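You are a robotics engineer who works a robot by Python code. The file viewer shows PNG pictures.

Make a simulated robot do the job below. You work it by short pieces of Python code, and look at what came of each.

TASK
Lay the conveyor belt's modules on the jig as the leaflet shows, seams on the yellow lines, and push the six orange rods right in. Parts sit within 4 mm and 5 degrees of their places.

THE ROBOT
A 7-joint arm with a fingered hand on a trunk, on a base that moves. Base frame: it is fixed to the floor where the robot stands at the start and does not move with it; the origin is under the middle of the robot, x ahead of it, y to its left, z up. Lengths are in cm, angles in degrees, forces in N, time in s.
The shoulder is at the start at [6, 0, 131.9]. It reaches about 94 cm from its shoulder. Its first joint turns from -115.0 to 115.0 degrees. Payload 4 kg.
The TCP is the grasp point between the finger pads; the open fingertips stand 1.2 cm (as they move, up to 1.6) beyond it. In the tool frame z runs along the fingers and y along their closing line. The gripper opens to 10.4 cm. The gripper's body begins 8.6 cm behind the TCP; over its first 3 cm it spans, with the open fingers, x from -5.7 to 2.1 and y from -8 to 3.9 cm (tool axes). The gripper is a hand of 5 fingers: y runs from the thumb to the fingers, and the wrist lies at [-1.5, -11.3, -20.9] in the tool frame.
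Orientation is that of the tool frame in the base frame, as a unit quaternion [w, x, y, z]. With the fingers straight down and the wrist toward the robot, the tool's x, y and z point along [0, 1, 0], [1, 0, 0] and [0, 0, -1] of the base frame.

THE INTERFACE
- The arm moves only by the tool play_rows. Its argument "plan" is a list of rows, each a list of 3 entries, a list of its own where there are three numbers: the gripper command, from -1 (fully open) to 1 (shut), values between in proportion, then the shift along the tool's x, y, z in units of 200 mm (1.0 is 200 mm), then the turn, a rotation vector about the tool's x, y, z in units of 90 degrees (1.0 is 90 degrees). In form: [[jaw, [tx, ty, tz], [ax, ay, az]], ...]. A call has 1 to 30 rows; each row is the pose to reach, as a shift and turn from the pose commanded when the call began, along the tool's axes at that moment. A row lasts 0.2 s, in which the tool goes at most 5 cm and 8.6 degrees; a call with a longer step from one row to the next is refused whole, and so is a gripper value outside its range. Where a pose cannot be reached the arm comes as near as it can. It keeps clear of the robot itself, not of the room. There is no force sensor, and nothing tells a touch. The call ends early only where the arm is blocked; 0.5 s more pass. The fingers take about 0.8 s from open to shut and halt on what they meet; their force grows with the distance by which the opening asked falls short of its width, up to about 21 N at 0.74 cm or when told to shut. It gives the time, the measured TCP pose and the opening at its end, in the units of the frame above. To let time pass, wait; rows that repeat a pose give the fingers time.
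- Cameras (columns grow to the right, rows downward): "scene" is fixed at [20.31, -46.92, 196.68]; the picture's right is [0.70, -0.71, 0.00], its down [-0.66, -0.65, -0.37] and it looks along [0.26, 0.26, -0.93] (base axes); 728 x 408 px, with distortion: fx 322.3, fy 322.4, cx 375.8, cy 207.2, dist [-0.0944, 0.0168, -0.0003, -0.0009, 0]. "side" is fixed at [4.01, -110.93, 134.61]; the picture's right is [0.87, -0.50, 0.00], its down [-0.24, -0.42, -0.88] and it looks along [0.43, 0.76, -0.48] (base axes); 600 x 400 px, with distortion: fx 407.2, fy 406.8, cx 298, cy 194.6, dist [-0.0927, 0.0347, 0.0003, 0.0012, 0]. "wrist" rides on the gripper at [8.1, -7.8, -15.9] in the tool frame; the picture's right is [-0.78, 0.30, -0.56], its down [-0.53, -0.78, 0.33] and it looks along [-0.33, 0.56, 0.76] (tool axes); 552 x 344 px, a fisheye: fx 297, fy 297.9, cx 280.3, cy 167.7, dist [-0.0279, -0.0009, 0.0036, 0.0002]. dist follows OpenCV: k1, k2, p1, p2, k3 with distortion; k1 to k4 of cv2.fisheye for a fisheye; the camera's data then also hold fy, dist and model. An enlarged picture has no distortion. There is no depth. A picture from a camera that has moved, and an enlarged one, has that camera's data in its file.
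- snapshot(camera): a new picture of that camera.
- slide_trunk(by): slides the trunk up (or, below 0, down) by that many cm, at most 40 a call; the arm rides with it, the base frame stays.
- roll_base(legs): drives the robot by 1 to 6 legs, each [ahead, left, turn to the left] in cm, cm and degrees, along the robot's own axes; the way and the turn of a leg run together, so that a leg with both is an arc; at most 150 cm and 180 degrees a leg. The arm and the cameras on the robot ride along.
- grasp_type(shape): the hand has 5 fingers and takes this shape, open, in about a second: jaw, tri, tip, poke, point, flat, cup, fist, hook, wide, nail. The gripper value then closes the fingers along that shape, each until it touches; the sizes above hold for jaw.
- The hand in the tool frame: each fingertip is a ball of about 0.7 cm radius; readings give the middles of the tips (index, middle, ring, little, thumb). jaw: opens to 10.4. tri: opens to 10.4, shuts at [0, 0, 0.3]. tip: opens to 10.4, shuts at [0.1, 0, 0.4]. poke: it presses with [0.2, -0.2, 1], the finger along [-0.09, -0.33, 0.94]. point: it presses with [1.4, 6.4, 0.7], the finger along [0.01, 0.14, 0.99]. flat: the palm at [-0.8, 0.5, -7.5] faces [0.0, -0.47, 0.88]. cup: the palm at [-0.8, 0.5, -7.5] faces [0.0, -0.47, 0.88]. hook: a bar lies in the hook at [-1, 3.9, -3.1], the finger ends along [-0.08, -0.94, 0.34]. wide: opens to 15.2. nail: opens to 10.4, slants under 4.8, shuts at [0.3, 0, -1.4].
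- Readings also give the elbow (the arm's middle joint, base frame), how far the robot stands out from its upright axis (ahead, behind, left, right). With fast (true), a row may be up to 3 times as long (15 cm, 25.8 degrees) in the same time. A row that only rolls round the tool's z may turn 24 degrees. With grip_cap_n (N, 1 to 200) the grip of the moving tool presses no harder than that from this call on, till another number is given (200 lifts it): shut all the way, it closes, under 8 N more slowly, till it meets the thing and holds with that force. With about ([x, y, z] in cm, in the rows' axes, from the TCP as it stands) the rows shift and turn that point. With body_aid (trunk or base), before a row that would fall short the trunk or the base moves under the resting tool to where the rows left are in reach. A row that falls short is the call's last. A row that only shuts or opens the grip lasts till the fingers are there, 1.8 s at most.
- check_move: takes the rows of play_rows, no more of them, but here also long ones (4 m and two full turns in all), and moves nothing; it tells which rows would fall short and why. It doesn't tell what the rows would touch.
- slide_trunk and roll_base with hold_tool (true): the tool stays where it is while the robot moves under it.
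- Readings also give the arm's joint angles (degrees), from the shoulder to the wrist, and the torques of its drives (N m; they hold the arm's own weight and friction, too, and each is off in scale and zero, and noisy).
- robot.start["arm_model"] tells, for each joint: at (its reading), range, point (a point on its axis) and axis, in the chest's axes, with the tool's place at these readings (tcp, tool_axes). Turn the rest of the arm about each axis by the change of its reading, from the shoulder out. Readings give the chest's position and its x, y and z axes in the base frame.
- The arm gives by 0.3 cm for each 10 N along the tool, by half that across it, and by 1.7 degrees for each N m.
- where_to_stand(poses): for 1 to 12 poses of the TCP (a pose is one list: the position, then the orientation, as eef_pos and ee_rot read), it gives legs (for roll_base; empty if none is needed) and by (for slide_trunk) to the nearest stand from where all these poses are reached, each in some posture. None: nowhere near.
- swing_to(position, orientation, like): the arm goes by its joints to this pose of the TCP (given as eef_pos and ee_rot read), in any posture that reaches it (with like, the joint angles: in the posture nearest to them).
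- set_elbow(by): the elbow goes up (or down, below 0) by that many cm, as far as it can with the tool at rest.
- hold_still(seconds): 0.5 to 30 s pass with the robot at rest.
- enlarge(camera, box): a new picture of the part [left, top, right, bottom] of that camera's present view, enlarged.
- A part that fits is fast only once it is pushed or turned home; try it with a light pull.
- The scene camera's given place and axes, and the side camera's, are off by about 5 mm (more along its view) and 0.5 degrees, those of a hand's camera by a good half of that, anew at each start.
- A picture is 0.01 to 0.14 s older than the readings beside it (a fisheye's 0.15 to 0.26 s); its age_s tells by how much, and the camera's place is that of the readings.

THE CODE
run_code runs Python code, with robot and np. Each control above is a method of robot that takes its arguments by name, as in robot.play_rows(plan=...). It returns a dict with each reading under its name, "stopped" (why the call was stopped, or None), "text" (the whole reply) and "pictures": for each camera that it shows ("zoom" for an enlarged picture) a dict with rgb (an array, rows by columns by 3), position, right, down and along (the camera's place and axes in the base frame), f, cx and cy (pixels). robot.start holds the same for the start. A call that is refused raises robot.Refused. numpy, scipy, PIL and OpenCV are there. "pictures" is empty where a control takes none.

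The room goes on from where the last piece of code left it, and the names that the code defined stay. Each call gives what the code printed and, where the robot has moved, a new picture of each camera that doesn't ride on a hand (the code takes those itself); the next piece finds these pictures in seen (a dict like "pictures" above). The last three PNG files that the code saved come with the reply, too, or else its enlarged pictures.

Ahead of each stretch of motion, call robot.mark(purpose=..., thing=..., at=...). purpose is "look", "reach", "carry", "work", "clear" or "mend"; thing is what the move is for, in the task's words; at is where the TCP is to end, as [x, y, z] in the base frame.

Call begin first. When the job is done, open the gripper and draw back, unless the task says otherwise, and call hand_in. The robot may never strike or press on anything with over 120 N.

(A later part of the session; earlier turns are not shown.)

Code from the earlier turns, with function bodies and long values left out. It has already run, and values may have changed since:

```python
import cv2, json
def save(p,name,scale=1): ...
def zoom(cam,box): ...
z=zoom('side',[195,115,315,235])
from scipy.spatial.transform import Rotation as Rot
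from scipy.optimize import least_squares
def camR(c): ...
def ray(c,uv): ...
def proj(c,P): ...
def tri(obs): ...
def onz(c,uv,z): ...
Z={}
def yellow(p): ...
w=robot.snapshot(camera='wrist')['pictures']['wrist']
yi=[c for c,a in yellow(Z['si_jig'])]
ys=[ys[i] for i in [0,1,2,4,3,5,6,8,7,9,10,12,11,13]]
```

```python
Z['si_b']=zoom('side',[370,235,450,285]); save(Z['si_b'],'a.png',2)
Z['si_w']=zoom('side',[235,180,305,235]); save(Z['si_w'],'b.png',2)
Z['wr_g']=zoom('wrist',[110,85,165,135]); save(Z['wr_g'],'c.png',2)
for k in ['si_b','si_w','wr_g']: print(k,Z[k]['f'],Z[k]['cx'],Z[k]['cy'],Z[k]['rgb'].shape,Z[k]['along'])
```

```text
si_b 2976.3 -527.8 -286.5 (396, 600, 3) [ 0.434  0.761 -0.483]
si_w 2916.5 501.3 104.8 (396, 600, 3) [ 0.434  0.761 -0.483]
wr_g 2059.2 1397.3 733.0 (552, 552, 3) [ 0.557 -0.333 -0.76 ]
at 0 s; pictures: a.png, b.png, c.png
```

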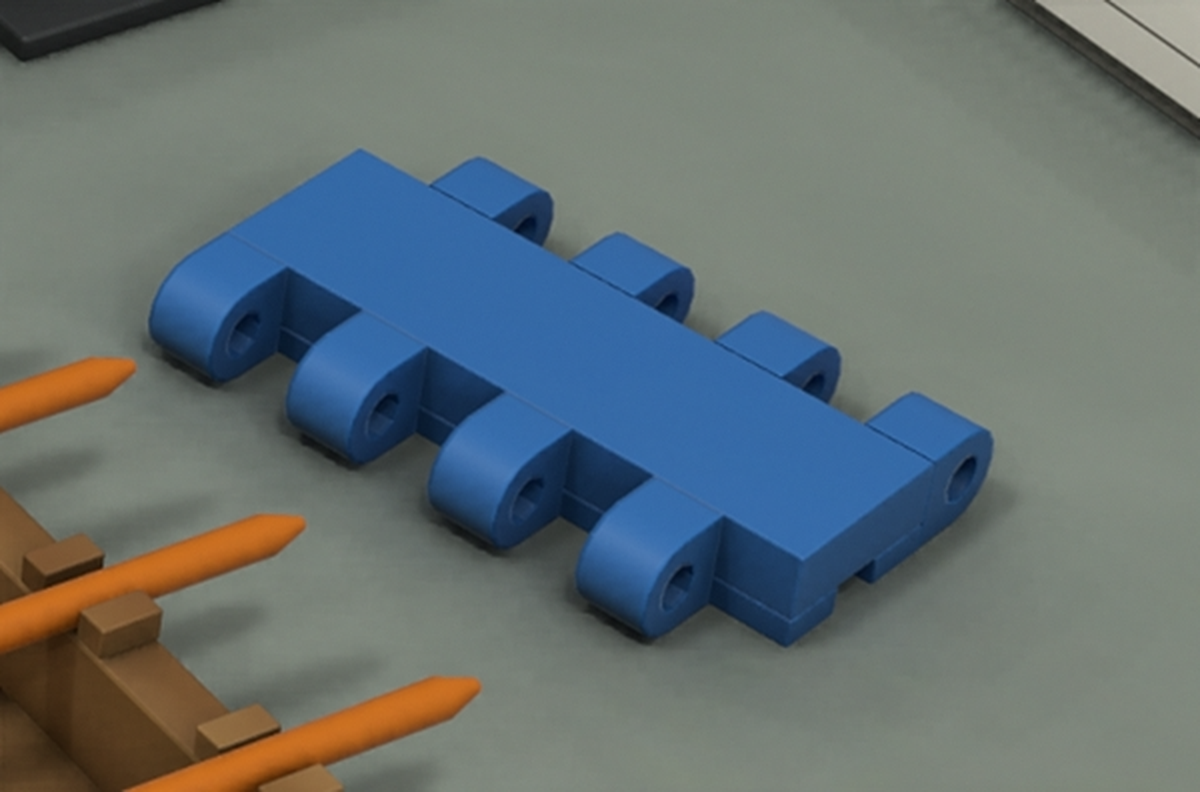

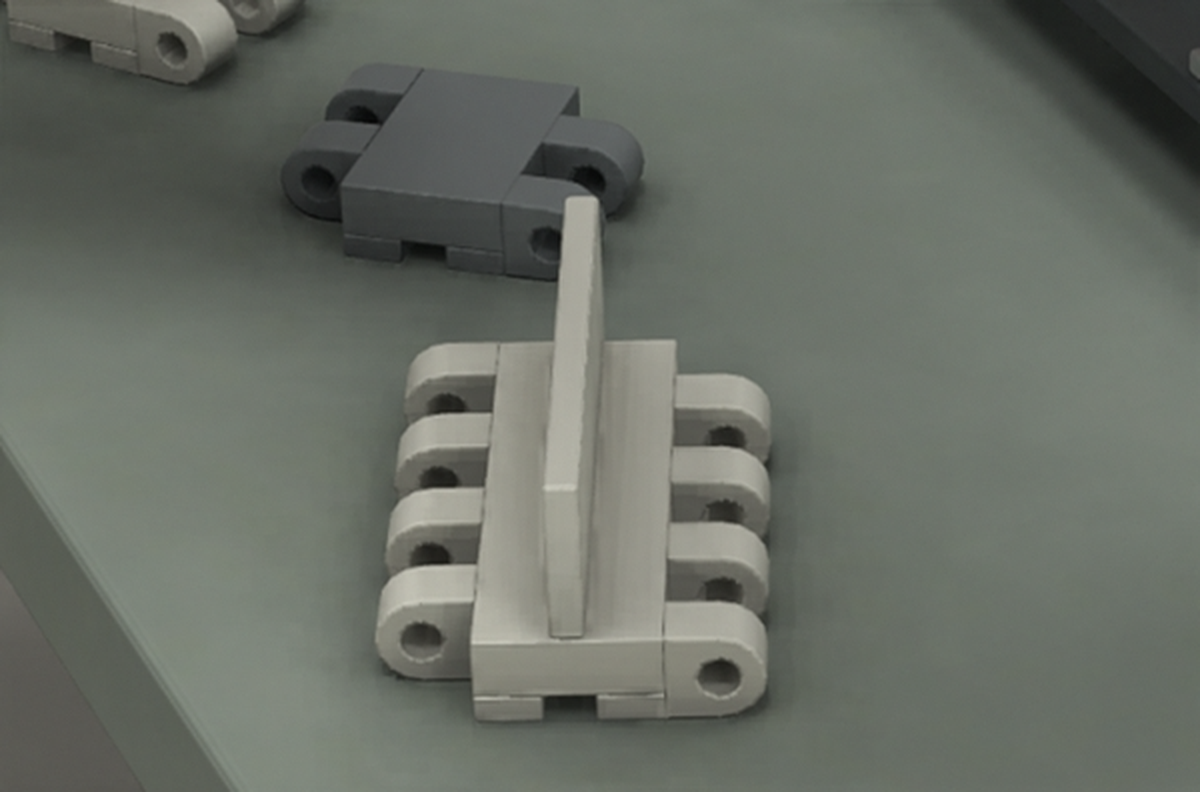

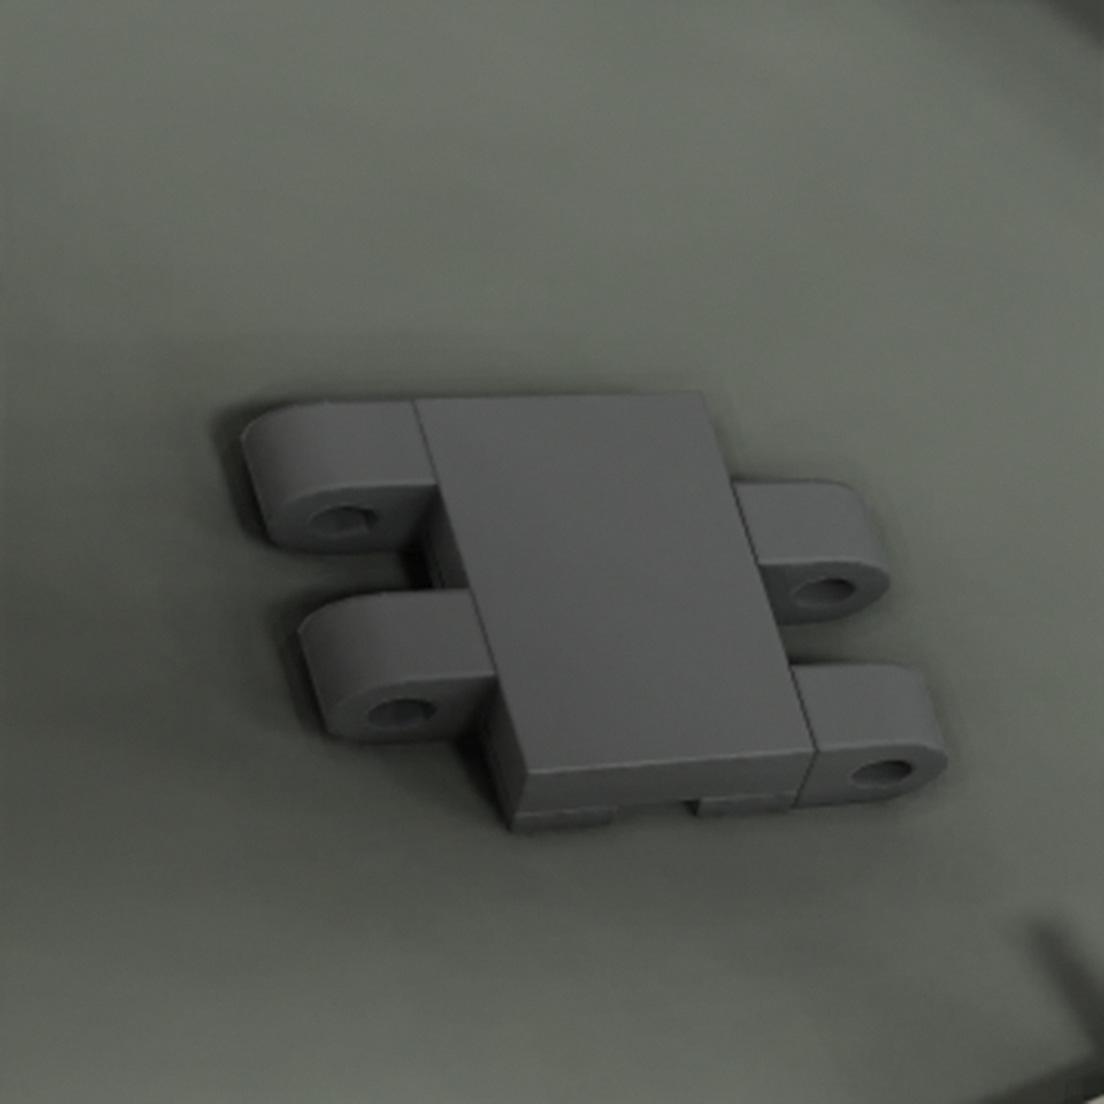

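```python
def px(x,y,s=2): return np.array([(x+.5)/s-.5,(y+.5)/s-.5])
def fit_dims():
    # params: Ls,Ll,b,H,kw,gw,gh,hz ; hinge half distance fixed 2.5, knuckle pitch kp
    def pts(d):
        Ls,Ll,b,H,kw,gw,gh,hz,kp,fh,ft,fl=d
        o={}
        L=Ls
        o['wr_g']=[((L/2,b/2,H),(414,400)),((L/2,-b/2,H),(700,391)),((-L/2,-b/2,H),(817,750)),((-L/2,b/2,H),(528,772)),((-L/2,b/2,0),(512,830)),((-L/2,-b/2,0),(793,808)),
          ((L/2-kw,b/2,H),(439,485)),((L/2-kp,b/2,H),(468,588)),((L/2-kp-kw,b/2,H),(497,677)),((-L/2+kp+kw,-b/2,H),(733,481)),((-L/2+kp,-b/2,H),(759,563)),((-L/2+kw,-b/2,H),(791,664)),
          ((L/2-kw,2.5,hz),(342,521)),((L/2-kp-kw,2.5,hz),(402,713)),((-L/2+kp,-2.5,hz),(824,590)),((-L/2,-2.5,hz),(882,773)),((-L/2,gw/2,gh),(616,806)),((-L/2,-gw/2,gh),(698,800))]
        o['si_w']=[((L/2,b/2,H),(423,69)),((L/2,-b/2,H),(579,86)),((-L/2,-b/2,H),(502,201)),((-L/2,b/2,H),(342,184)),((-L/2,b/2,0),(345,254)),((-L/2,-b/2,0),(503,273)),
          ((L/2-kp-kw,2.5,hz),(319,182)),((-L/2,-2.5,hz),(549,243)),((-L/2+kp,-2.5,hz),(589,181)),((-L/2,gw/2,gh),(403,241)),((-L/2,-gw/2,gh),(447,246)),((-L/2,gw/2,0),(403,260)),((-L/2,-gw/2,0),(447,266))]
        L=Ll
        o['si_w2']=[((L/2,b/2,H),(499,343)),((L/2,-b/2,H),(676,340)),((-L/2,-b/2,H),(664,638)),((-L/2,b/2,H),(472,642)),((-L/2,b/2,0),(475,720)),((-L/2,-b/2,0),(665,717)),
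          ((L/2-3*kp-kw,2.5,hz),(422,640)),((-L/2,-2.5,hz),(719,677)),((-L/2,gw/2,gh),(543,696)),((-L/2,-gw/2,gh),(597,695)),((-L/2,gw/2,0),(543,719)),((-L/2,-gw/2,0),(598,718)),
          ((-fl/2,ft/2,H+fh),(544,488)),((-fl/2,-ft/2,H+fh),(578,488)),((fl/2,ft/2,H+fh),(566,197)),((fl/2,-ft/2,H+fh),(598,197)),((-fl/2,ft/2,H),(550,637)),((-fl/2,-ft/2,H),(584,637))]
        o['si_b']=[((L/2,b/2,H),(229,232)),((L/2,-b/2,H),(361,149)),((-L/2,-b/2,H),(934,461)),((-L/2,b/2,H),(803,559)),((-L/2,b/2,0),(788,646)),
          ((L/2-kw,b/2,H),(289,268)),((L/2-kp,b/2,H),(361,309)),((L/2-kp-kw,b/2,H),(429,347)),((L/2-2*kp,b/2,H),(502,391)),((L/2-2*kp-kw,b/2,H),(572,431)),((L/2-3*kp,b/2,H),(653,476)),((L/2-3*kp-kw,b/2,H),(724,516)),
          ((L/2-kw,2.5,hz),(244,333)),((L/2-kw-kp,2.5,hz),(383,414)),((L/2-kw-2*kp,2.5,hz),(528,499)),((L/2-kw-3*kp,2.5,hz),(678,588)),((-L/2,-2.5,hz),(962,480))]
        return o
    keys=['wr_g','si_w','si_w2','si_b']
    cams=[Z['wr_g'],Z['si_w'],Z['si_w'],Z['si_b']]
    d0=[4.9,9.9,3.2,1.6,1.1,.9,.4,.8,2.5,3,.5,9.8]
    x0=list(d0)
    for k,c in zip(keys,cams):
        o=pts(d0)[k]; a=onz(c,px(*o[0][1]),82); bb=onz(c,px(*o[3][1]),82)
        x0+=[*((a+bb)/2-[0,0,1.6]),np.arctan2(*(a-bb)[[1,0]])]
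    def res(x):
        o=pts(x[:12]);r=[]
        for i,(k,c) in enumerate(zip(keys,cams)):
            p=x[12+4*i:16+4*i]
            P=np.array([q[0] for q in o[k]])@Rot.from_euler('z',p[3]).as_matrix().T+p[:3]
            r.append((proj(c,P)-np.array([px(*q[1]) for q in o[k]])).ravel())
        return np.concatenate(r)
    s=least_squares(res,x0)
    print(dict(zip('Ls,Ll,b,H,kw,gw,gh,hz,kp,fh,ft,fl'.split(','),s.x[:12].round(3)))); print(s.x[12:].reshape(-1,4)); print(np.std(s.fun))
fit_dims()
Z['si_j1']=zoom('side',[335,190,415,240]); save(Z['si_j1'],'a.png',2)
Z['wr_j1']=zoom('wrist',[225,85,285,145]); save(Z['wr_j1'],'b.png',2)
Z['si_r']=zoom('side',[340,290,440,350]); save(Z['si_r'],'c.png',2)
```

```text
{'Ls': np.float64(4.865), 'Ll': np.float64(9.884), 'b': np.float64(3.177), 'H': np.float64(1.532), 'kw': np.float64(1.147), 'gw': np.float64(0.902), 'gh': np.float64(0.428), 'hz': np.float64(0.773), 'kp': np.float64(2.491), 'fh': np.float64(2.947), 'ft': np.float64(0.56), 'fl': np.float64(9.793)}
[[ 44.029 -20.056  80.487   0.806]
 [ 43.999 -19.706  80.171   0.815]
 [ 40.194 -32.598  80.3     1.081]
 [ 58.266 -62.914  80.235   1.767]]
0.5523808225024411
at 0 s; pictures: a.png, b.png, c.png
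```

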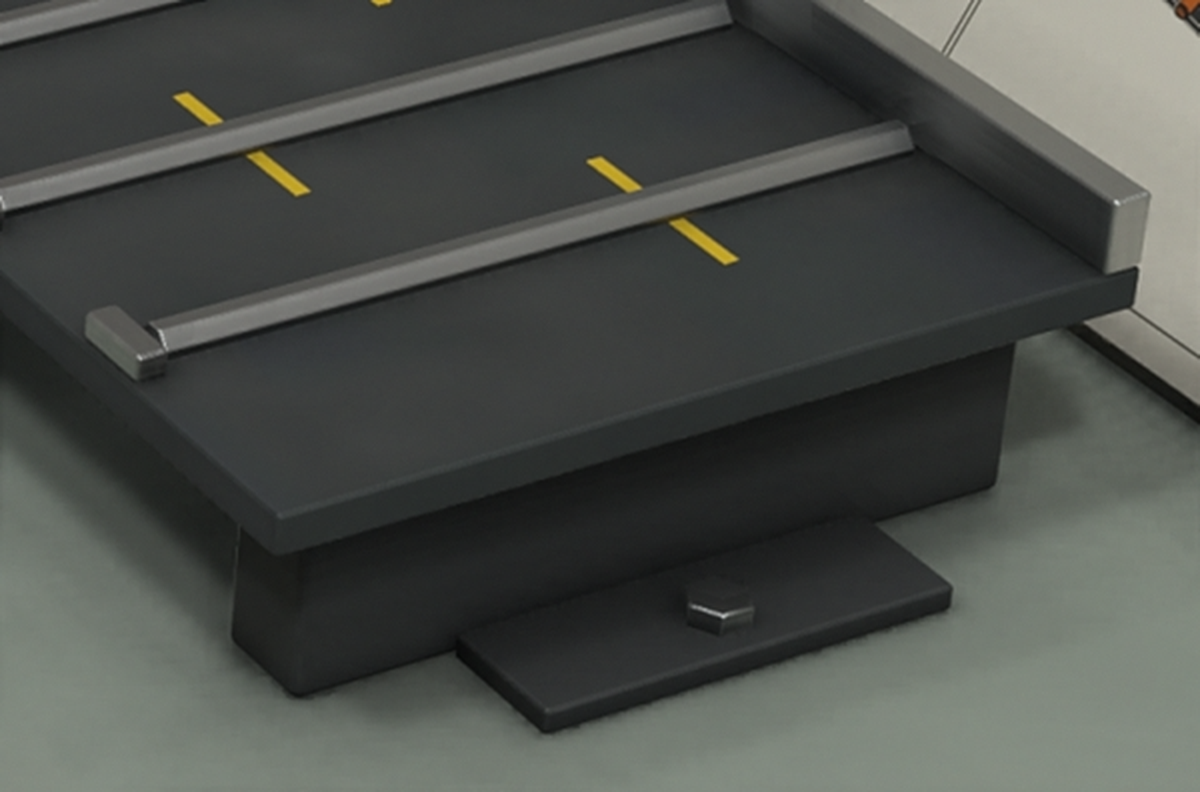

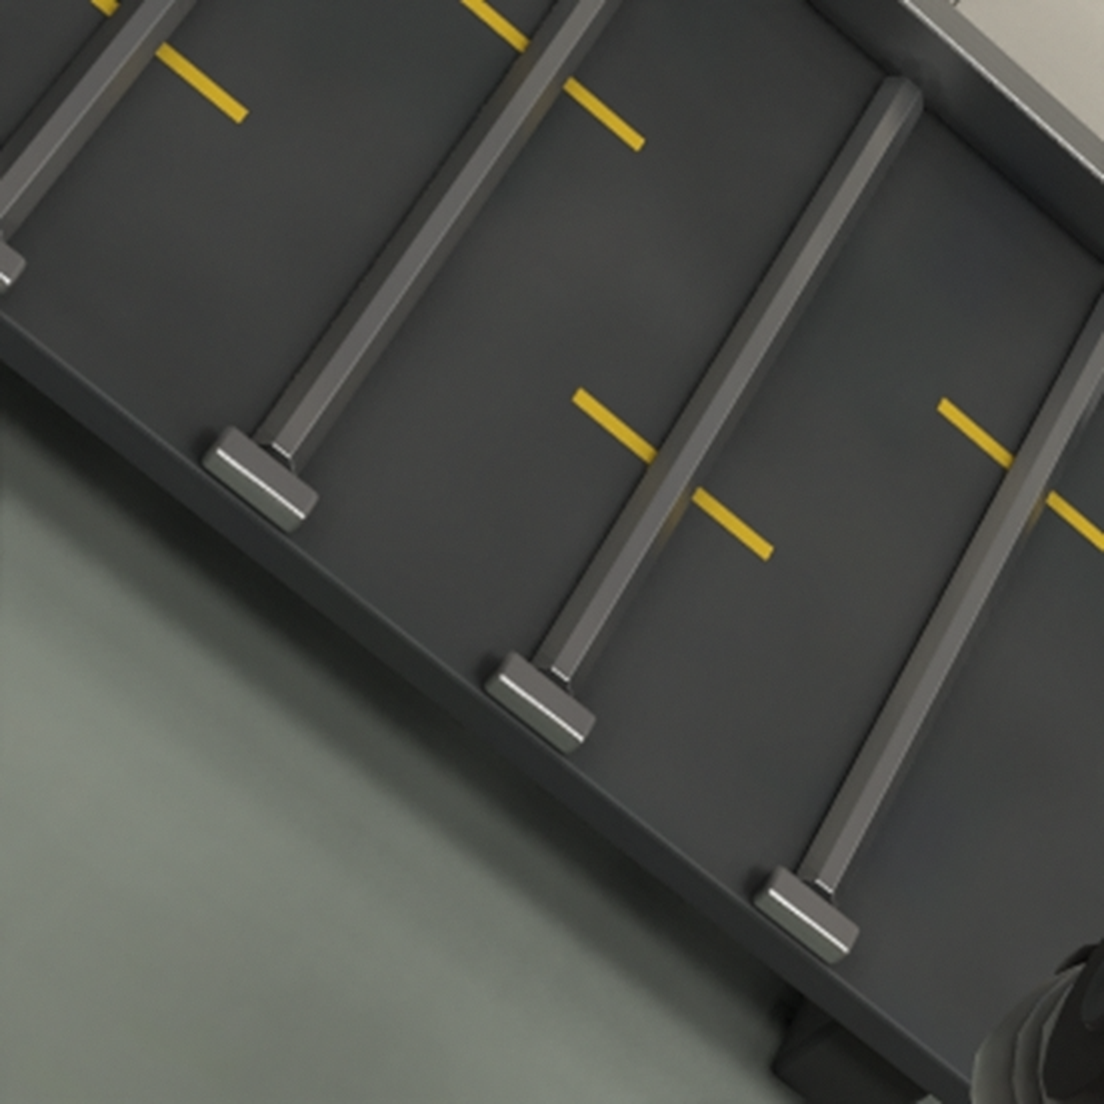

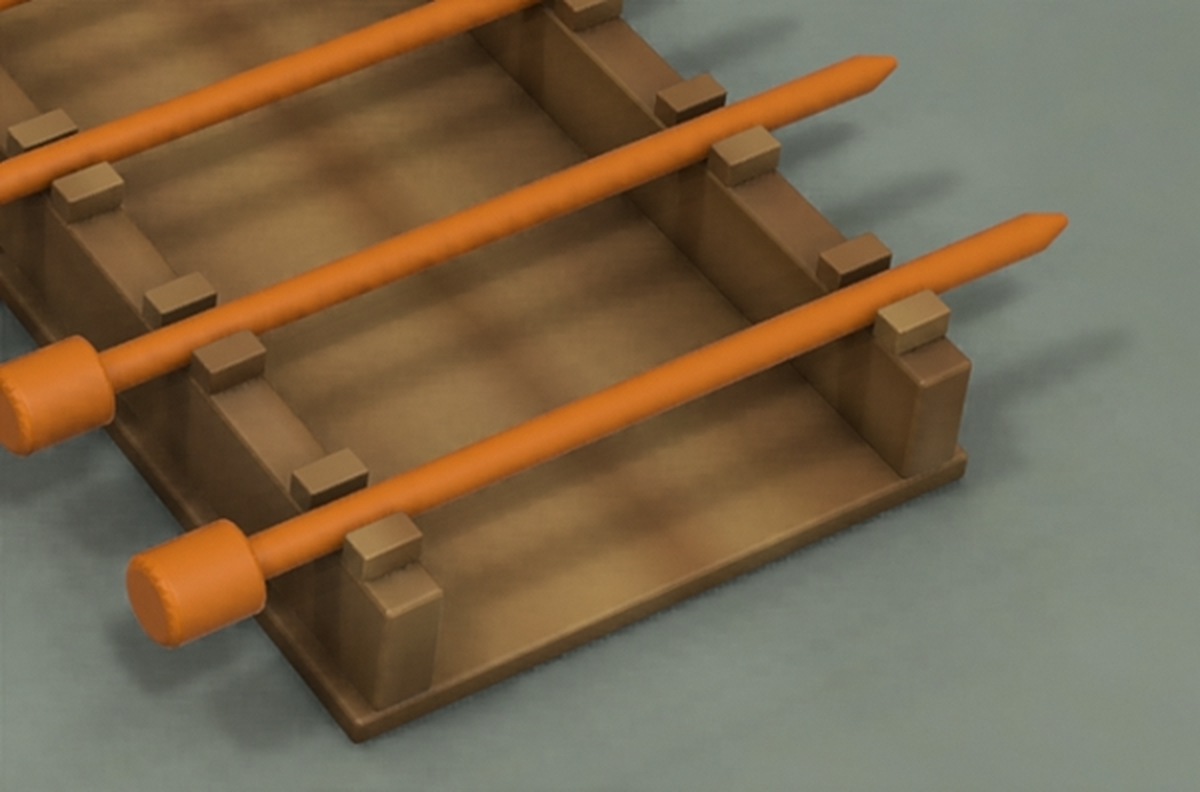

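```python
c=Z['si_j1']
# local measure in the side picture on the deck plane
zd=84.55
def J0(P):
    a=np.radians(-3.0); R=Rot.from_euler('z',a).as_matrix(); return (P-np.array([63.05,-30.3,zd]))@R
for n,uv in dict(y7a=(594,160),y7b=(731,261),y6a=(181,96),y6b=(303,193),deck_nr=(277,517),fence_in_bot=(1106,274),deck_fr=(1139,268),stop_a=(137,381),stop_b=(166,371),rib_end=(915,150),rib_st=(169,356)).items():
    print(n,J0(onz(c,px(*uv),zd)))
def height(c,uv0,uv1,z0):
    P=onz(c,px(*uv0),z0); s=least_squares(lambda h:(proj(c,P+[0,0,h[0]])[0]-px(*uv1)),[0.]); return s.x[0]
print('fence',height(c,(1106,274),(1114,202),zd),'stop',height(c,(137,381),(138,359),zd),'deck t',height(c,(277,517),(277,556),zd),'leg',height(c,(277,517),(295,697),zd))
z=zoom('side',[140,20,250,115]); save(z,'a.png',2)
z=zoom('wrist',[270,110,380,210]); save(z,'b.png',2)
z=zoom('wrist',[220,230,330,330]); save(z,'c.png',2)
```

```text
y7a [  2.128 -13.218   0.   ]
y7b [  2.129 -16.965   0.   ]
y6a [-2.866 -8.217  0.   ]
y6b [ -2.867 -11.956   0.   ]
deck_nr [ -8.763 -20.085   0.   ]
fence_in_bot [  7.324 -20.041   0.   ]
deck_fr [  7.931 -20.132   0.   ]
stop_a [ -8.545 -15.78    0.   ]
stop_b [ -7.973 -15.73    0.   ]
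rib_end [  7.169 -15.368   0.   ]
rib_st [ -7.683 -15.366   0.   ]
fence 1.3395154447723467 stop 0.4042060083432803 deck t -0.7047987973792832 leg -3.2646751055698293
at 0 s; pictures: a.png, b.png, c.png
```

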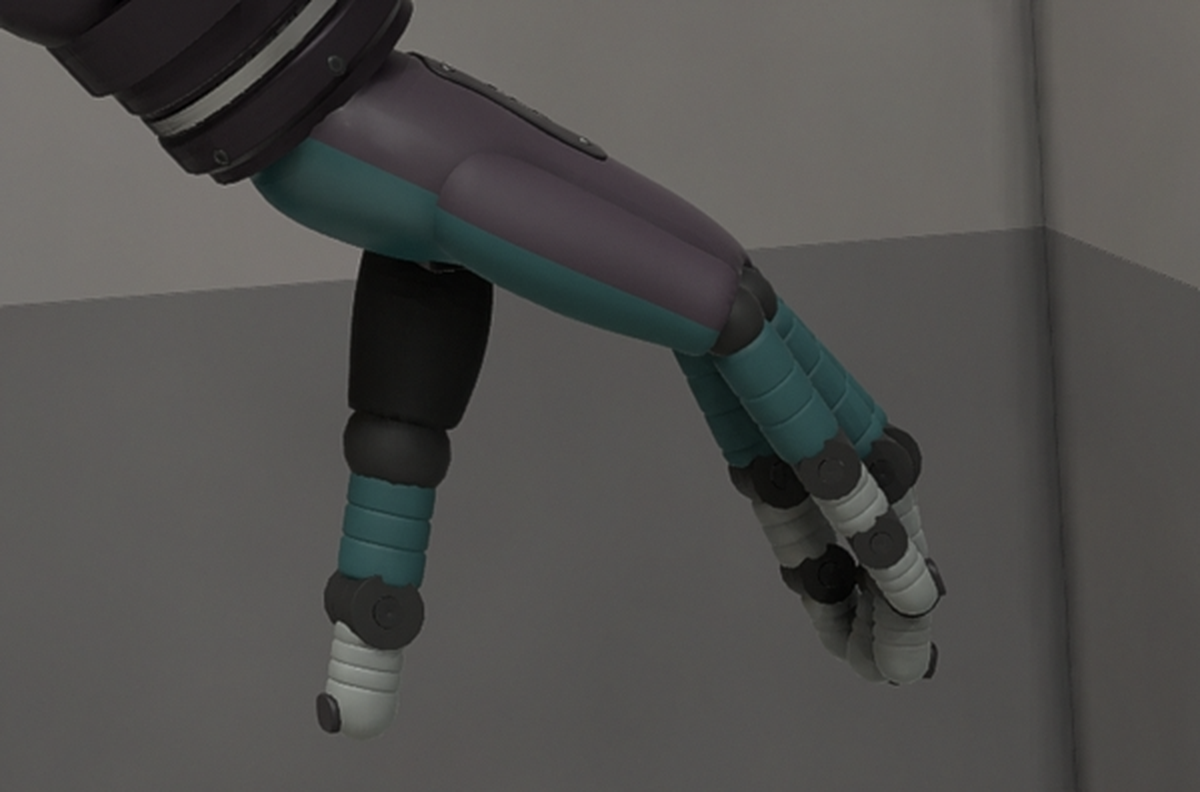

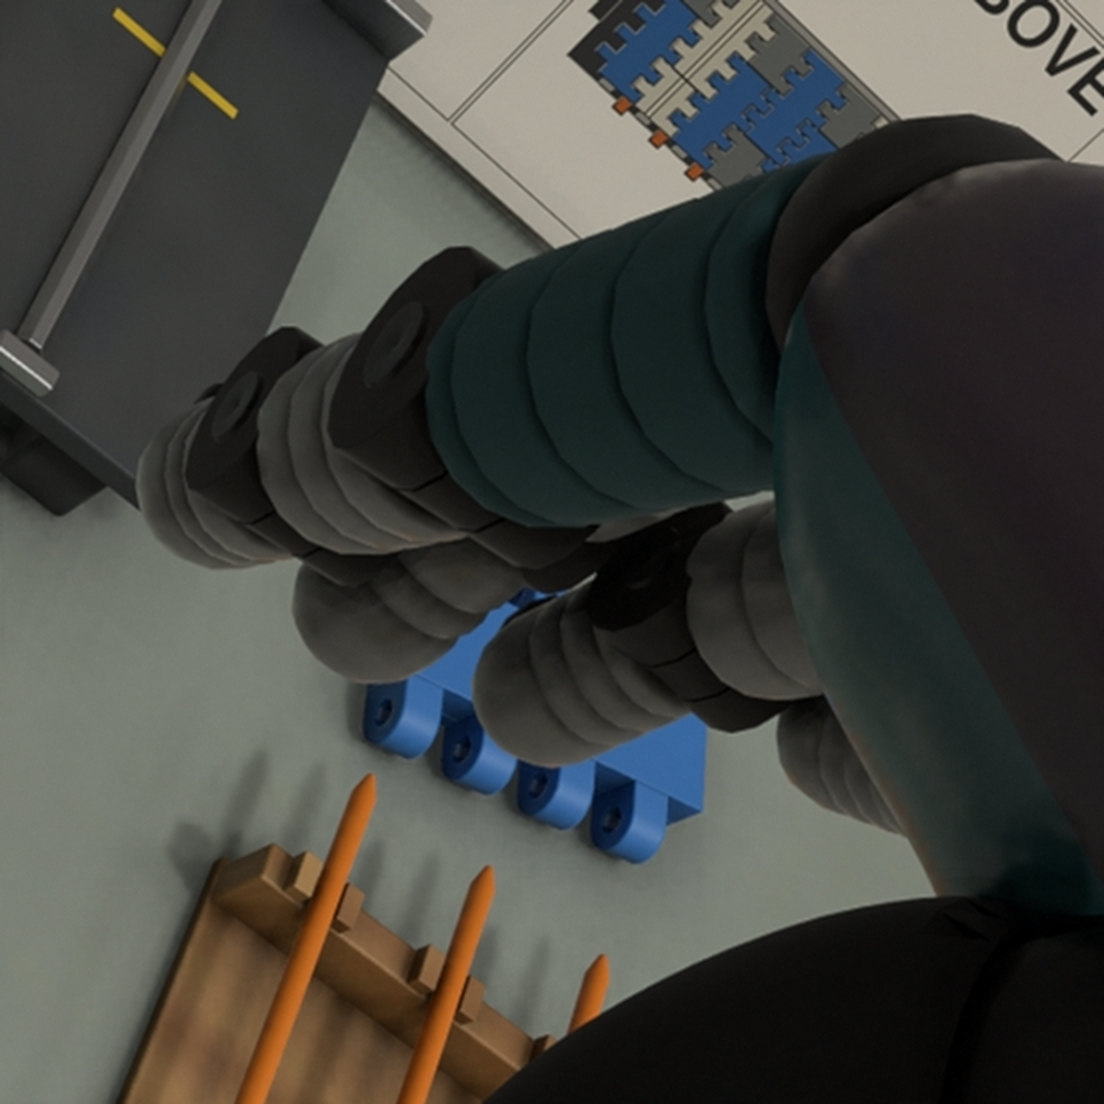

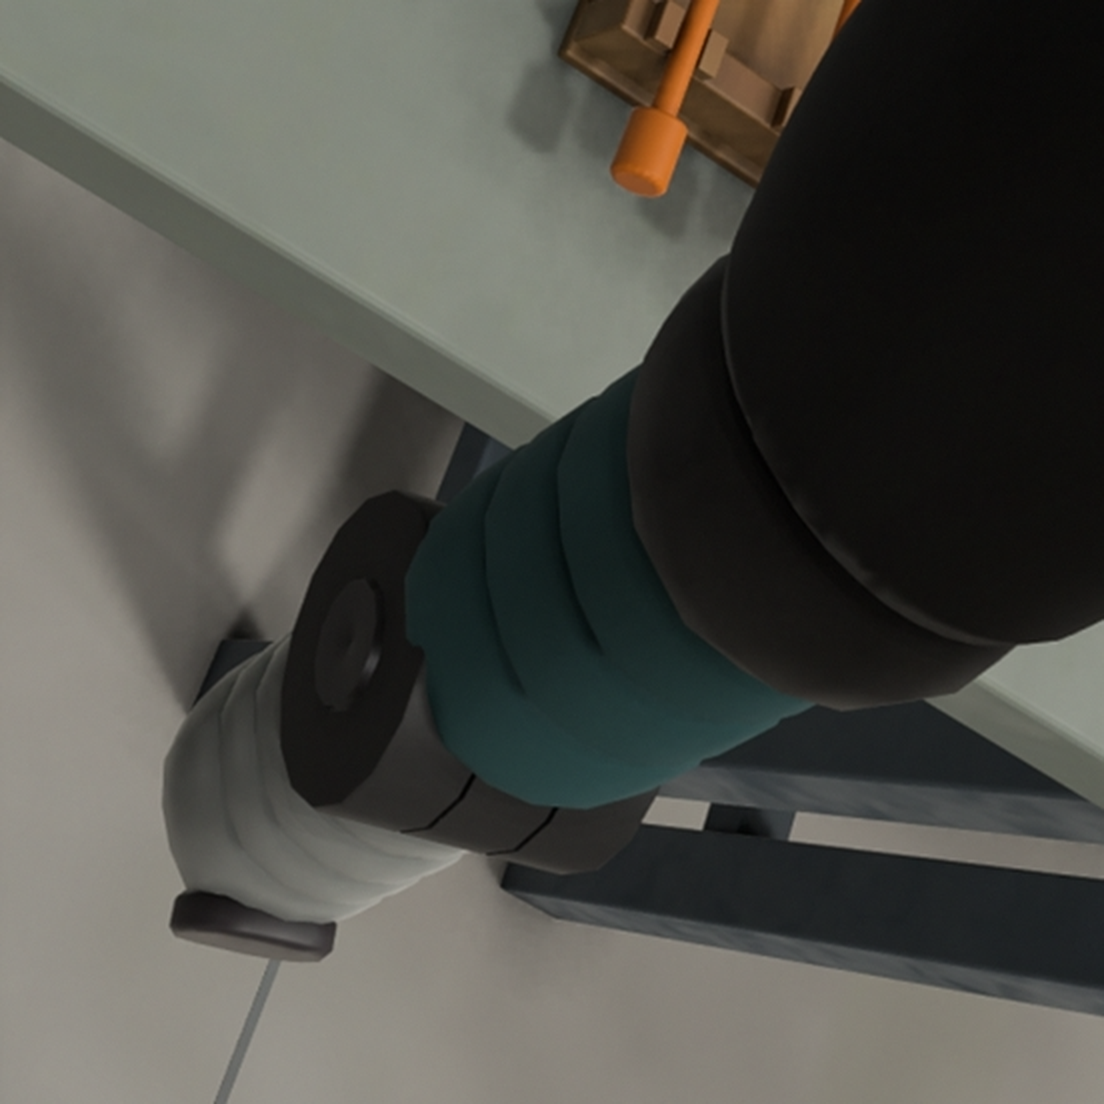

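```python
src=r'''
import numpy as np, cv2
from scipy.spatial.transform import Rotation as Rot
from scipy.optimize import least_squares
from scipy.ndimage import map_coordinates
from scipy.spatial import ConvexHull
from PIL import Image
def T_(p,R):
    T=np.eye(4);T[:3,:3]=R;T[:3,3]=p;return T
def Tz(x,y,z,deg): return T_([x,y,z],Rot.from_euler('z',deg,degrees=True).as_matrix())
def T6(v): return T_(v[:3],Rot.from_rotvec(np.radians(v[3:6])).as_matrix())
def v6(T): return np.r_[T[:3,3],np.degrees(Rot.from_matrix(T[:3,:3]).as_rotvec())]
def e6(T): return np.r_[T[:3,3],Rot.from_matrix(T[:3,:3]).as_euler('xyz',degrees=True)]
def ap(T,P): return np.asarray(P,float)@T[:3,:3].T+T[:3,3]
inv=np.linalg.inv
def camT(c):
    R=np.array([c['right'],c['down'],c['along']],float).T
    U,_,V=np.linalg.svd(R); return T_(np.array(c['position'],float),U@V)
def pj(c,Pc): return np.stack([c['f']*Pc[:,0]/Pc[:,2]+c['cx'],c['f']*Pc[:,1]/Pc[:,2]+c['cy']],1)
def hull(P):
    e=ConvexHull(np.array(P,float)).equations
    return np.unique(e.round(5),axis=0)
def boxh(a,b): return hull([[x,y,z] for x in (a[0],b[0]) for y in (a[1],b[1]) for z in (a[2],b[2])])
def box_e(a,b):
    E=[]
    for i in range(3):
        j,k=(i+1)%3,(i+2)%3
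        for s in (a[j],b[j]):
            for t in (a[k],b[k]):
                p=[0,0,0];q=[0,0,0];p[i]=a[i];q[i]=b[i];p[j]=q[j]=s;p[k]=q[k]=t;E.append((p,q))
    return E
MD=dict(Ls=4.88,Ll=9.88,b=3.18,H=1.55,kw=1.14,gw=.9,gh=.43,kp=2.5,fh=2.95,ft=.57,fd=.05,hr=.36,hv=2.5)
def module(kind,D=None,solid=True):
    D=D or MD; L=D['Ll'] if kind in('B','WL') else D['Ls']; n=4 if kind in('B','WL') else 2
    b=D['b']/2;H=D['H'];kw=D['kw'];kp=D['kp'];r=H/2;g=D['gw']/2;gh=D['gh'];hv=D['hv']
    E=[];S=[];C=[]
    if solid: C+=[boxh([-L/2,-b,gh],[L/2,b,H]),boxh([-L/2,-b,0],[L/2,-g,gh]),boxh([-L/2,g,0],[L/2,b,gh])]
    for s in (1,-1):
        f=lambda u,v,w:[s*u,s*v,w]
        e=L/2
        E+=[(f(e,-b,H),f(e,b,H)),(f(e,-b,0),f(e,-g,0)),(f(e,g,0),f(e,b,0)),(f(e,-g,gh),f(e,g,gh)),(f(e,g,0),f(e,g,gh)),(f(e,-g,0),f(e,-g,gh)),(f(e,-b,0),f(e,-b,H))]
        for i in range(n):
            u1=e-i*kp;u0=u1-kw;un=e-(i+1)*kp if i<n-1 else -e
            E+=[(f(u0,b,H),f(un,b,H)),(f(u0,b,0),f(un,b,0))]
            an=np.linspace(-np.pi/2,np.pi/2,7)
            for u in (u0,u1):
                E+=[(f(u,b,H),f(u,hv,H)),(f(u,b,0),f(u,hv,0))]
                k=1.017
                arc=[f(u,hv+k*r*np.cos(a),r+k*r*np.sin(a)) for a in an]
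                E+=list(zip(arc[:-1],arc[1:]))
                ci=[f(u,hv+1.045*D['hr']*np.cos(a),r+1.045*D['hr']*np.sin(a)) for a in np.linspace(0,2*np.pi,9)]
                E+=list(zip(ci[:-1],ci[1:]))
            S.append((f(u0,hv,r),f(u1,hv,r),r,r,[0,s,0]))
            if solid: C.append(hull([f(u,hv+r*np.cos(a),r+r*np.sin(a)) for u in(u0,u1) for a in an]+[f(u,b,w) for u in(u0,u1) for w in(0,H)]))
    if kind[0]=='W':
        a=[-L/2+D['fd'],-D['ft']/2,H];bb=[L/2-D['fd'],D['ft']/2,H+D['fh']]
        E+=[e for e in box_e(a,bb) if max(e[0][2],e[1][2])>H+.1]
        if solid: C.append(boxh(a,bb))
    return dict(E=np.array(E,float),S=S,C=C)
JD=dict(uf=7.65,tf=.6,hf=1.35,us=7.65,ts=.6,hs=.4,ws=1.6,vd=20.,un=8.4,td=.7,rw=.8,rt=.42,rh=.38,rb=.1,rl=7.45,yw=.25,yl=3.7,pit=5.0,yu=2.5)
def jig(D=None,solid=True):
    D=D or JD;E=[];C=[]
    uf=D['uf'];ub=uf+D['tf'];vd=D['vd'];un=-D['un']
    E+=[([un,-vd,0],[un,vd,0]),([un,-vd,-D['td']],[un,vd,-D['td']])]
    for s in(1,-1): E+=[([un,s*vd,0],[uf,s*vd,0]),([un,s*vd,-D['td']],[ub,s*vd,-D['td']])]
    a=[uf,-vd,0];b=[ub,vd,D['hf']];E+=box_e(a,b)
    if solid: C+=[boxh(a,b),boxh([un,-vd,-D['td']],[ub,vd,0])]
    Y=[]
    for i in range(7):
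        v=(3-i)*D['pit']
        a=[-D['us']-D['ts'],v-D['ws']/2,0];b=[-D['us'],v+D['ws']/2,D['hs']];E+=box_e(a,b)
        rl=D['rl']
        for s in(1,-1):
            E+=[([-rl,v+s*D['rw']/2,D['rb']],[rl,v+s*D['rw']/2,D['rb']]),([-rl,v+s*D['rt']/2,D['rh']],[rl,v+s*D['rt']/2,D['rh']])]
        if solid: C+=[boxh(a,b),hull([[u,v+s*w/2,z] for u in(-rl,rl) for s in(1,-1) for w,z in((D['rw'],0),(D['rw'],D['rb']),(D['rt'],D['rh']))])]
        u=D['yu'] if i%2==0 else -D['yu'];w=D['yw']/2;l=D['yl']/2
        for s in(1,-1):
            for t in (1,-1): Y.append(([u+t*w,v+s*.6,.005],[u+t*w,v+s*l,.005]))
            Y.append(([u-w,v+s*l,.005],[u+w,v+s*l,.005]))
    return dict(E=np.array(E+Y,float),S=[],C=C,ny=len(Y))
def sample_ids(M,step):
    ids=[];ts=[]
    Ls=list(np.linalg.norm(M['E'][:,1]-M['E'][:,0],axis=1))+[np.linalg.norm(np.subtract(s[1],s[0])) for s in M['S'] for _ in(0,1)]
    for i,l in enumerate(Ls):
        st=step*(3 if l>12 else 1)
        n=max(1,int(round(l/st))); t=(np.arange(n)+.5)/n
        if n>1 and l>.6:
            m=min(.12/l,.2); t=m+(1-2*m)*t
        ids+=[i]*n;ts+=list(t)
    return np.array(ids),np.array(ts)
def segs(M,o):
    # o: camera centre in the model frame
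    E=[M['E']];ok=[np.ones(len(M['E']),bool)]
    for p0,p1,r0,r1,side in M['S']:
        p0=np.array(p0,float);p1=np.array(p1,float);a=(p1-p0)/np.linalg.norm(p1-p0)
        d=o-p0;d-=a*(d@a);D=np.linalg.norm(d);d/=D;n=np.cross(a,d);c=(r0+r1)/2/D
        for s in(1,-1):
            m=d*c+s*n*np.sqrt(max(1-c*c,0))
            E.append(np.array([[p0+r0*m,p1+r1*m]]));ok.append([side is None or m@np.array(side)>0.02])
    return np.concatenate(E),np.concatenate(ok)
def blocked(C,P,o,eps=.03):
    d=o-P;Ln=np.linalg.norm(d,axis=1);d=d/Ln[:,None];out=np.zeros(len(P),bool)
    for h in C:
        num=-(P@h[:,:3].T+h[:,3]+0.012);den=d@h[:,:3].T
        with np.errstate(divide='ignore',invalid='ignore'): t=num/den
        t0=np.where(den<0,t,-1e9).max(1);t1=np.where(den>0,t,1e9).min(1)
        out|=(t1>np.maximum(t0,eps))&(t0<Ln)
    return out
def caps_blocked(caps,P,o):
    out=np.zeros(len(P),bool);d=o-P;Ln=np.linalg.norm(d,axis=1);d=d/Ln[:,None]
    for a,b,r in caps:
        n=max(2,int(np.linalg.norm(b-a)/(.5*r))+1)
        for t in np.linspace(0,1,n):
            c=a+(b-a)*t-P;s=np.clip((c*d).sum(1),0,Ln)
            out|=np.linalg.norm(c-d*s[:,None],axis=1)<r
    return out
def prep(c):
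    if 'lab' not in c:
        im=cv2.GaussianBlur(c['rgb'].astype(np.float32),(0,0),.7)
        c['lab']=im
    return c['lab']
def visible(c,Tc,M,T,occ=(),step=.25,caps=()):
    ids,ts=sample_ids(M,step);o=ap(inv(T),Tc[:3,3]);E,ok=segs(M,o)
    P=E[ids,0]+(E[ids,1]-E[ids,0])*ts[:,None];tg=E[ids,1]-E[ids,0];tg/=np.linalg.norm(tg,axis=1)[:,None]
    A=inv(Tc)@T;Pc=ap(A,P);uv=pj(c,Pc);h,w=c['rgb'].shape[:2]
    k=ok[ids]&(Pc[:,2]>1)&(uv[:,0]>4)&(uv[:,0]<w-5)&(uv[:,1]>4)&(uv[:,1]<h-5)
    i=np.where(k)[0];i=i[~blocked(M['C'],P[i],o)]
    for M2,T2 in occ:
        if len(i)==0: break
        B=inv(T2)@T;i=i[~blocked(M2['C'],ap(B,P[i]),ap(B,o))]
    if len(caps) and len(i): i=i[~caps_blocked(caps,ap(T,P[i]),Tc[:3,3])]
    t2=pj(c,ap(A,P[i]+.01*tg[i]))-uv[i];ln=np.linalg.norm(t2,axis=1)
    g=ln>.002*c['f']/Pc[i,2];i=i[g];t2=t2[g]/ln[g,None]
    return dict(ids=ids[i],ts=ts[i],P=P[i],uv=uv[i],t=t2,n=np.stack([-t2[:,1],t2[:,0]],1),ppc=c['f']/Pc[i,2],o=o)
def match(c,V,rng,thr=1.2):
    im=prep(c);N=len(V['uv'])
    if N==0: V.update(w=np.zeros(0),q=np.zeros((0,2)));return V
    R=int(np.ceil(rng))+1;s=np.arange(-R,R+.01,.5)
    pr=0
    for k in(-1.5,0,1.5):
        X=V['uv'][:,None]+V['n'][:,None]*s[None,:,None]+k*V['t'][:,None]
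        pr=pr+cv2.remap(im,X[...,0].astype(np.float32),X[...,1].astype(np.float32),cv2.INTER_LINEAR,borderMode=cv2.BORDER_REPLICATE)/3
    g=np.linalg.norm(pr[:,2:]-pr[:,:-2],axis=2)/1.732;s=s[1:-1]
    pk=np.zeros_like(g,bool);pk[:,1:-1]=(g[:,1:-1]>=g[:,:-2])&(g[:,1:-1]>g[:,2:])
    sc=np.where(pk&(g>thr),np.sqrt(np.minimum(g,15))*np.exp(-.5*(s/(.7*rng))**2),0)
    j=sc.argmax(1);j=np.clip(j,1,g.shape[1]-2);a=np.arange(N)
    g0,g1,g2=g[a,j-1],g[a,j],g[a,j+1];d=np.clip(.5*(g0-g2)/np.minimum(g0-2*g1+g2,-1e-6),-.5,.5)
    V['off']=s[j]+.5*d;V['q']=V['uv']+V['n']*V['off'][:,None];V['w']=np.where(sc.max(1)>0,np.minimum(g1/6,1),0);V['g']=g1
    return V
def resid(c,Tc,T,V,P=None):
    uv=pj(c,ap(inv(Tc)@T,V['P'] if P is None else P));return ((uv-V['q'])*V['n']).sum(1)
def fitpose(views,M,T,dof=(0,1,5),rngs=(8,5,3,2,1.5,1.5),occ=(),step=.25,caps=(),prior=None):
    # views: list of (picture, camera pose)
    dof=list(dof);T0=T.copy()
    for rng in rngs:
        Vs=[match(c,visible(c,Tc,M,T,occ,step,caps),rng) for c,Tc in views]
        def mk(x):
            v=np.zeros(6);v[dof]=x;return T@T6(v)
        def f(x):
            r=[resid(c,Tc,mk(x),V)*np.sqrt(V['w']) for (c,Tc),V in zip(views,Vs)]
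            r=np.concatenate(r);s=max(.4,rng/4);r=np.sign(r)*s*np.sqrt(np.log1p((r/s)**2))
            pr=v6(inv(T0)@mk(x))[dof]/(np.array([2,2,2,10,10,10.])[dof] if prior is None else np.array(prior)[dof])
            return np.r_[r,pr]
        s=least_squares(f,np.zeros(len(dof)),diff_step=None,x_scale=np.array([1,1,1,5,5,5.])[dof],max_nfev=15);T=mk(s.x)
    r=np.concatenate([resid(c,Tc,T,V) for (c,Tc),V in zip(views,Vs)]);w=np.concatenate([V['w'] for V in Vs])
    inl=(np.abs(r)<.8)&(w>0)
    return T,dict(n=len(r),inl=round(float(inl.mean()),2) if len(r) else 0,rms=round(float(np.sqrt(np.mean(r[inl]**2))),2) if inl.any() else 9,sc=float((w*np.exp(-.5*(r/.5)**2)).sum()))
def draw(c,Tc,items,name=None,scale=2,step=.15,caps=(),crop=None):
    im=cv2.resize(c['rgb'],None,fx=scale,fy=scale,interpolation=cv2.INTER_CUBIC).copy()
    cols=[(255,40,40),(40,255,40),(255,255,0),(255,0,255),(0,255,255)]
    for k,(M,T) in enumerate(items):
        V=visible(c,Tc,M,T,[it for j,it in enumerate(items) if j!=k],step,caps)
        for u in V['uv']:
            p=((u+.5)*scale-.5)*16;cv2.circle(im,(int(p[0]),int(p[1])),14,cols[k%5],-1,cv2.LINE_AA,4)
    if name: Image.fromarray(im).save(name)
    return im
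'''
open('vis.py','w').write(src); exec(src)
MJ=jig(); MM={k:module(k) for k in ['B','G','WL','WS']}
TJ=Tz(63.37,-30.3,84.55,-3.0)
for k,n in zip(['sc_jig','si_jig','wr_jig'],'abc'):
    c=Z[k]; T,i=fitpose([(c,camT(c))],MJ,TJ,dof=(0,1,2,5),rngs=(12,8,5,3,2,1.5)); print(k,e6(T),i); draw(c,camT(c),[(MJ,T)],n+'.png',step=.3)
```

```text
sc_jig [ 63.451 -30.396  84.356   0.      0.     -2.993] {'n': 1277, 'inl': 0.77, 'rms': 0.38, 'sc': 785.8284201911548}
si_jig [ 62.751 -30.324  84.584   0.      0.     -3.311] {'n': 1119, 'inl': 0.78, 'rms': 0.41, 'sc': 636.4489551895421}
wr_jig [ 62.822 -30.84   84.761   0.      0.     -3.568] {'n': 1241, 'inl': 0.77, 'rms': 0.41, 'sc': 703.7491414477597}
at 0 s; pictures: a.png, b.png, c.png
```

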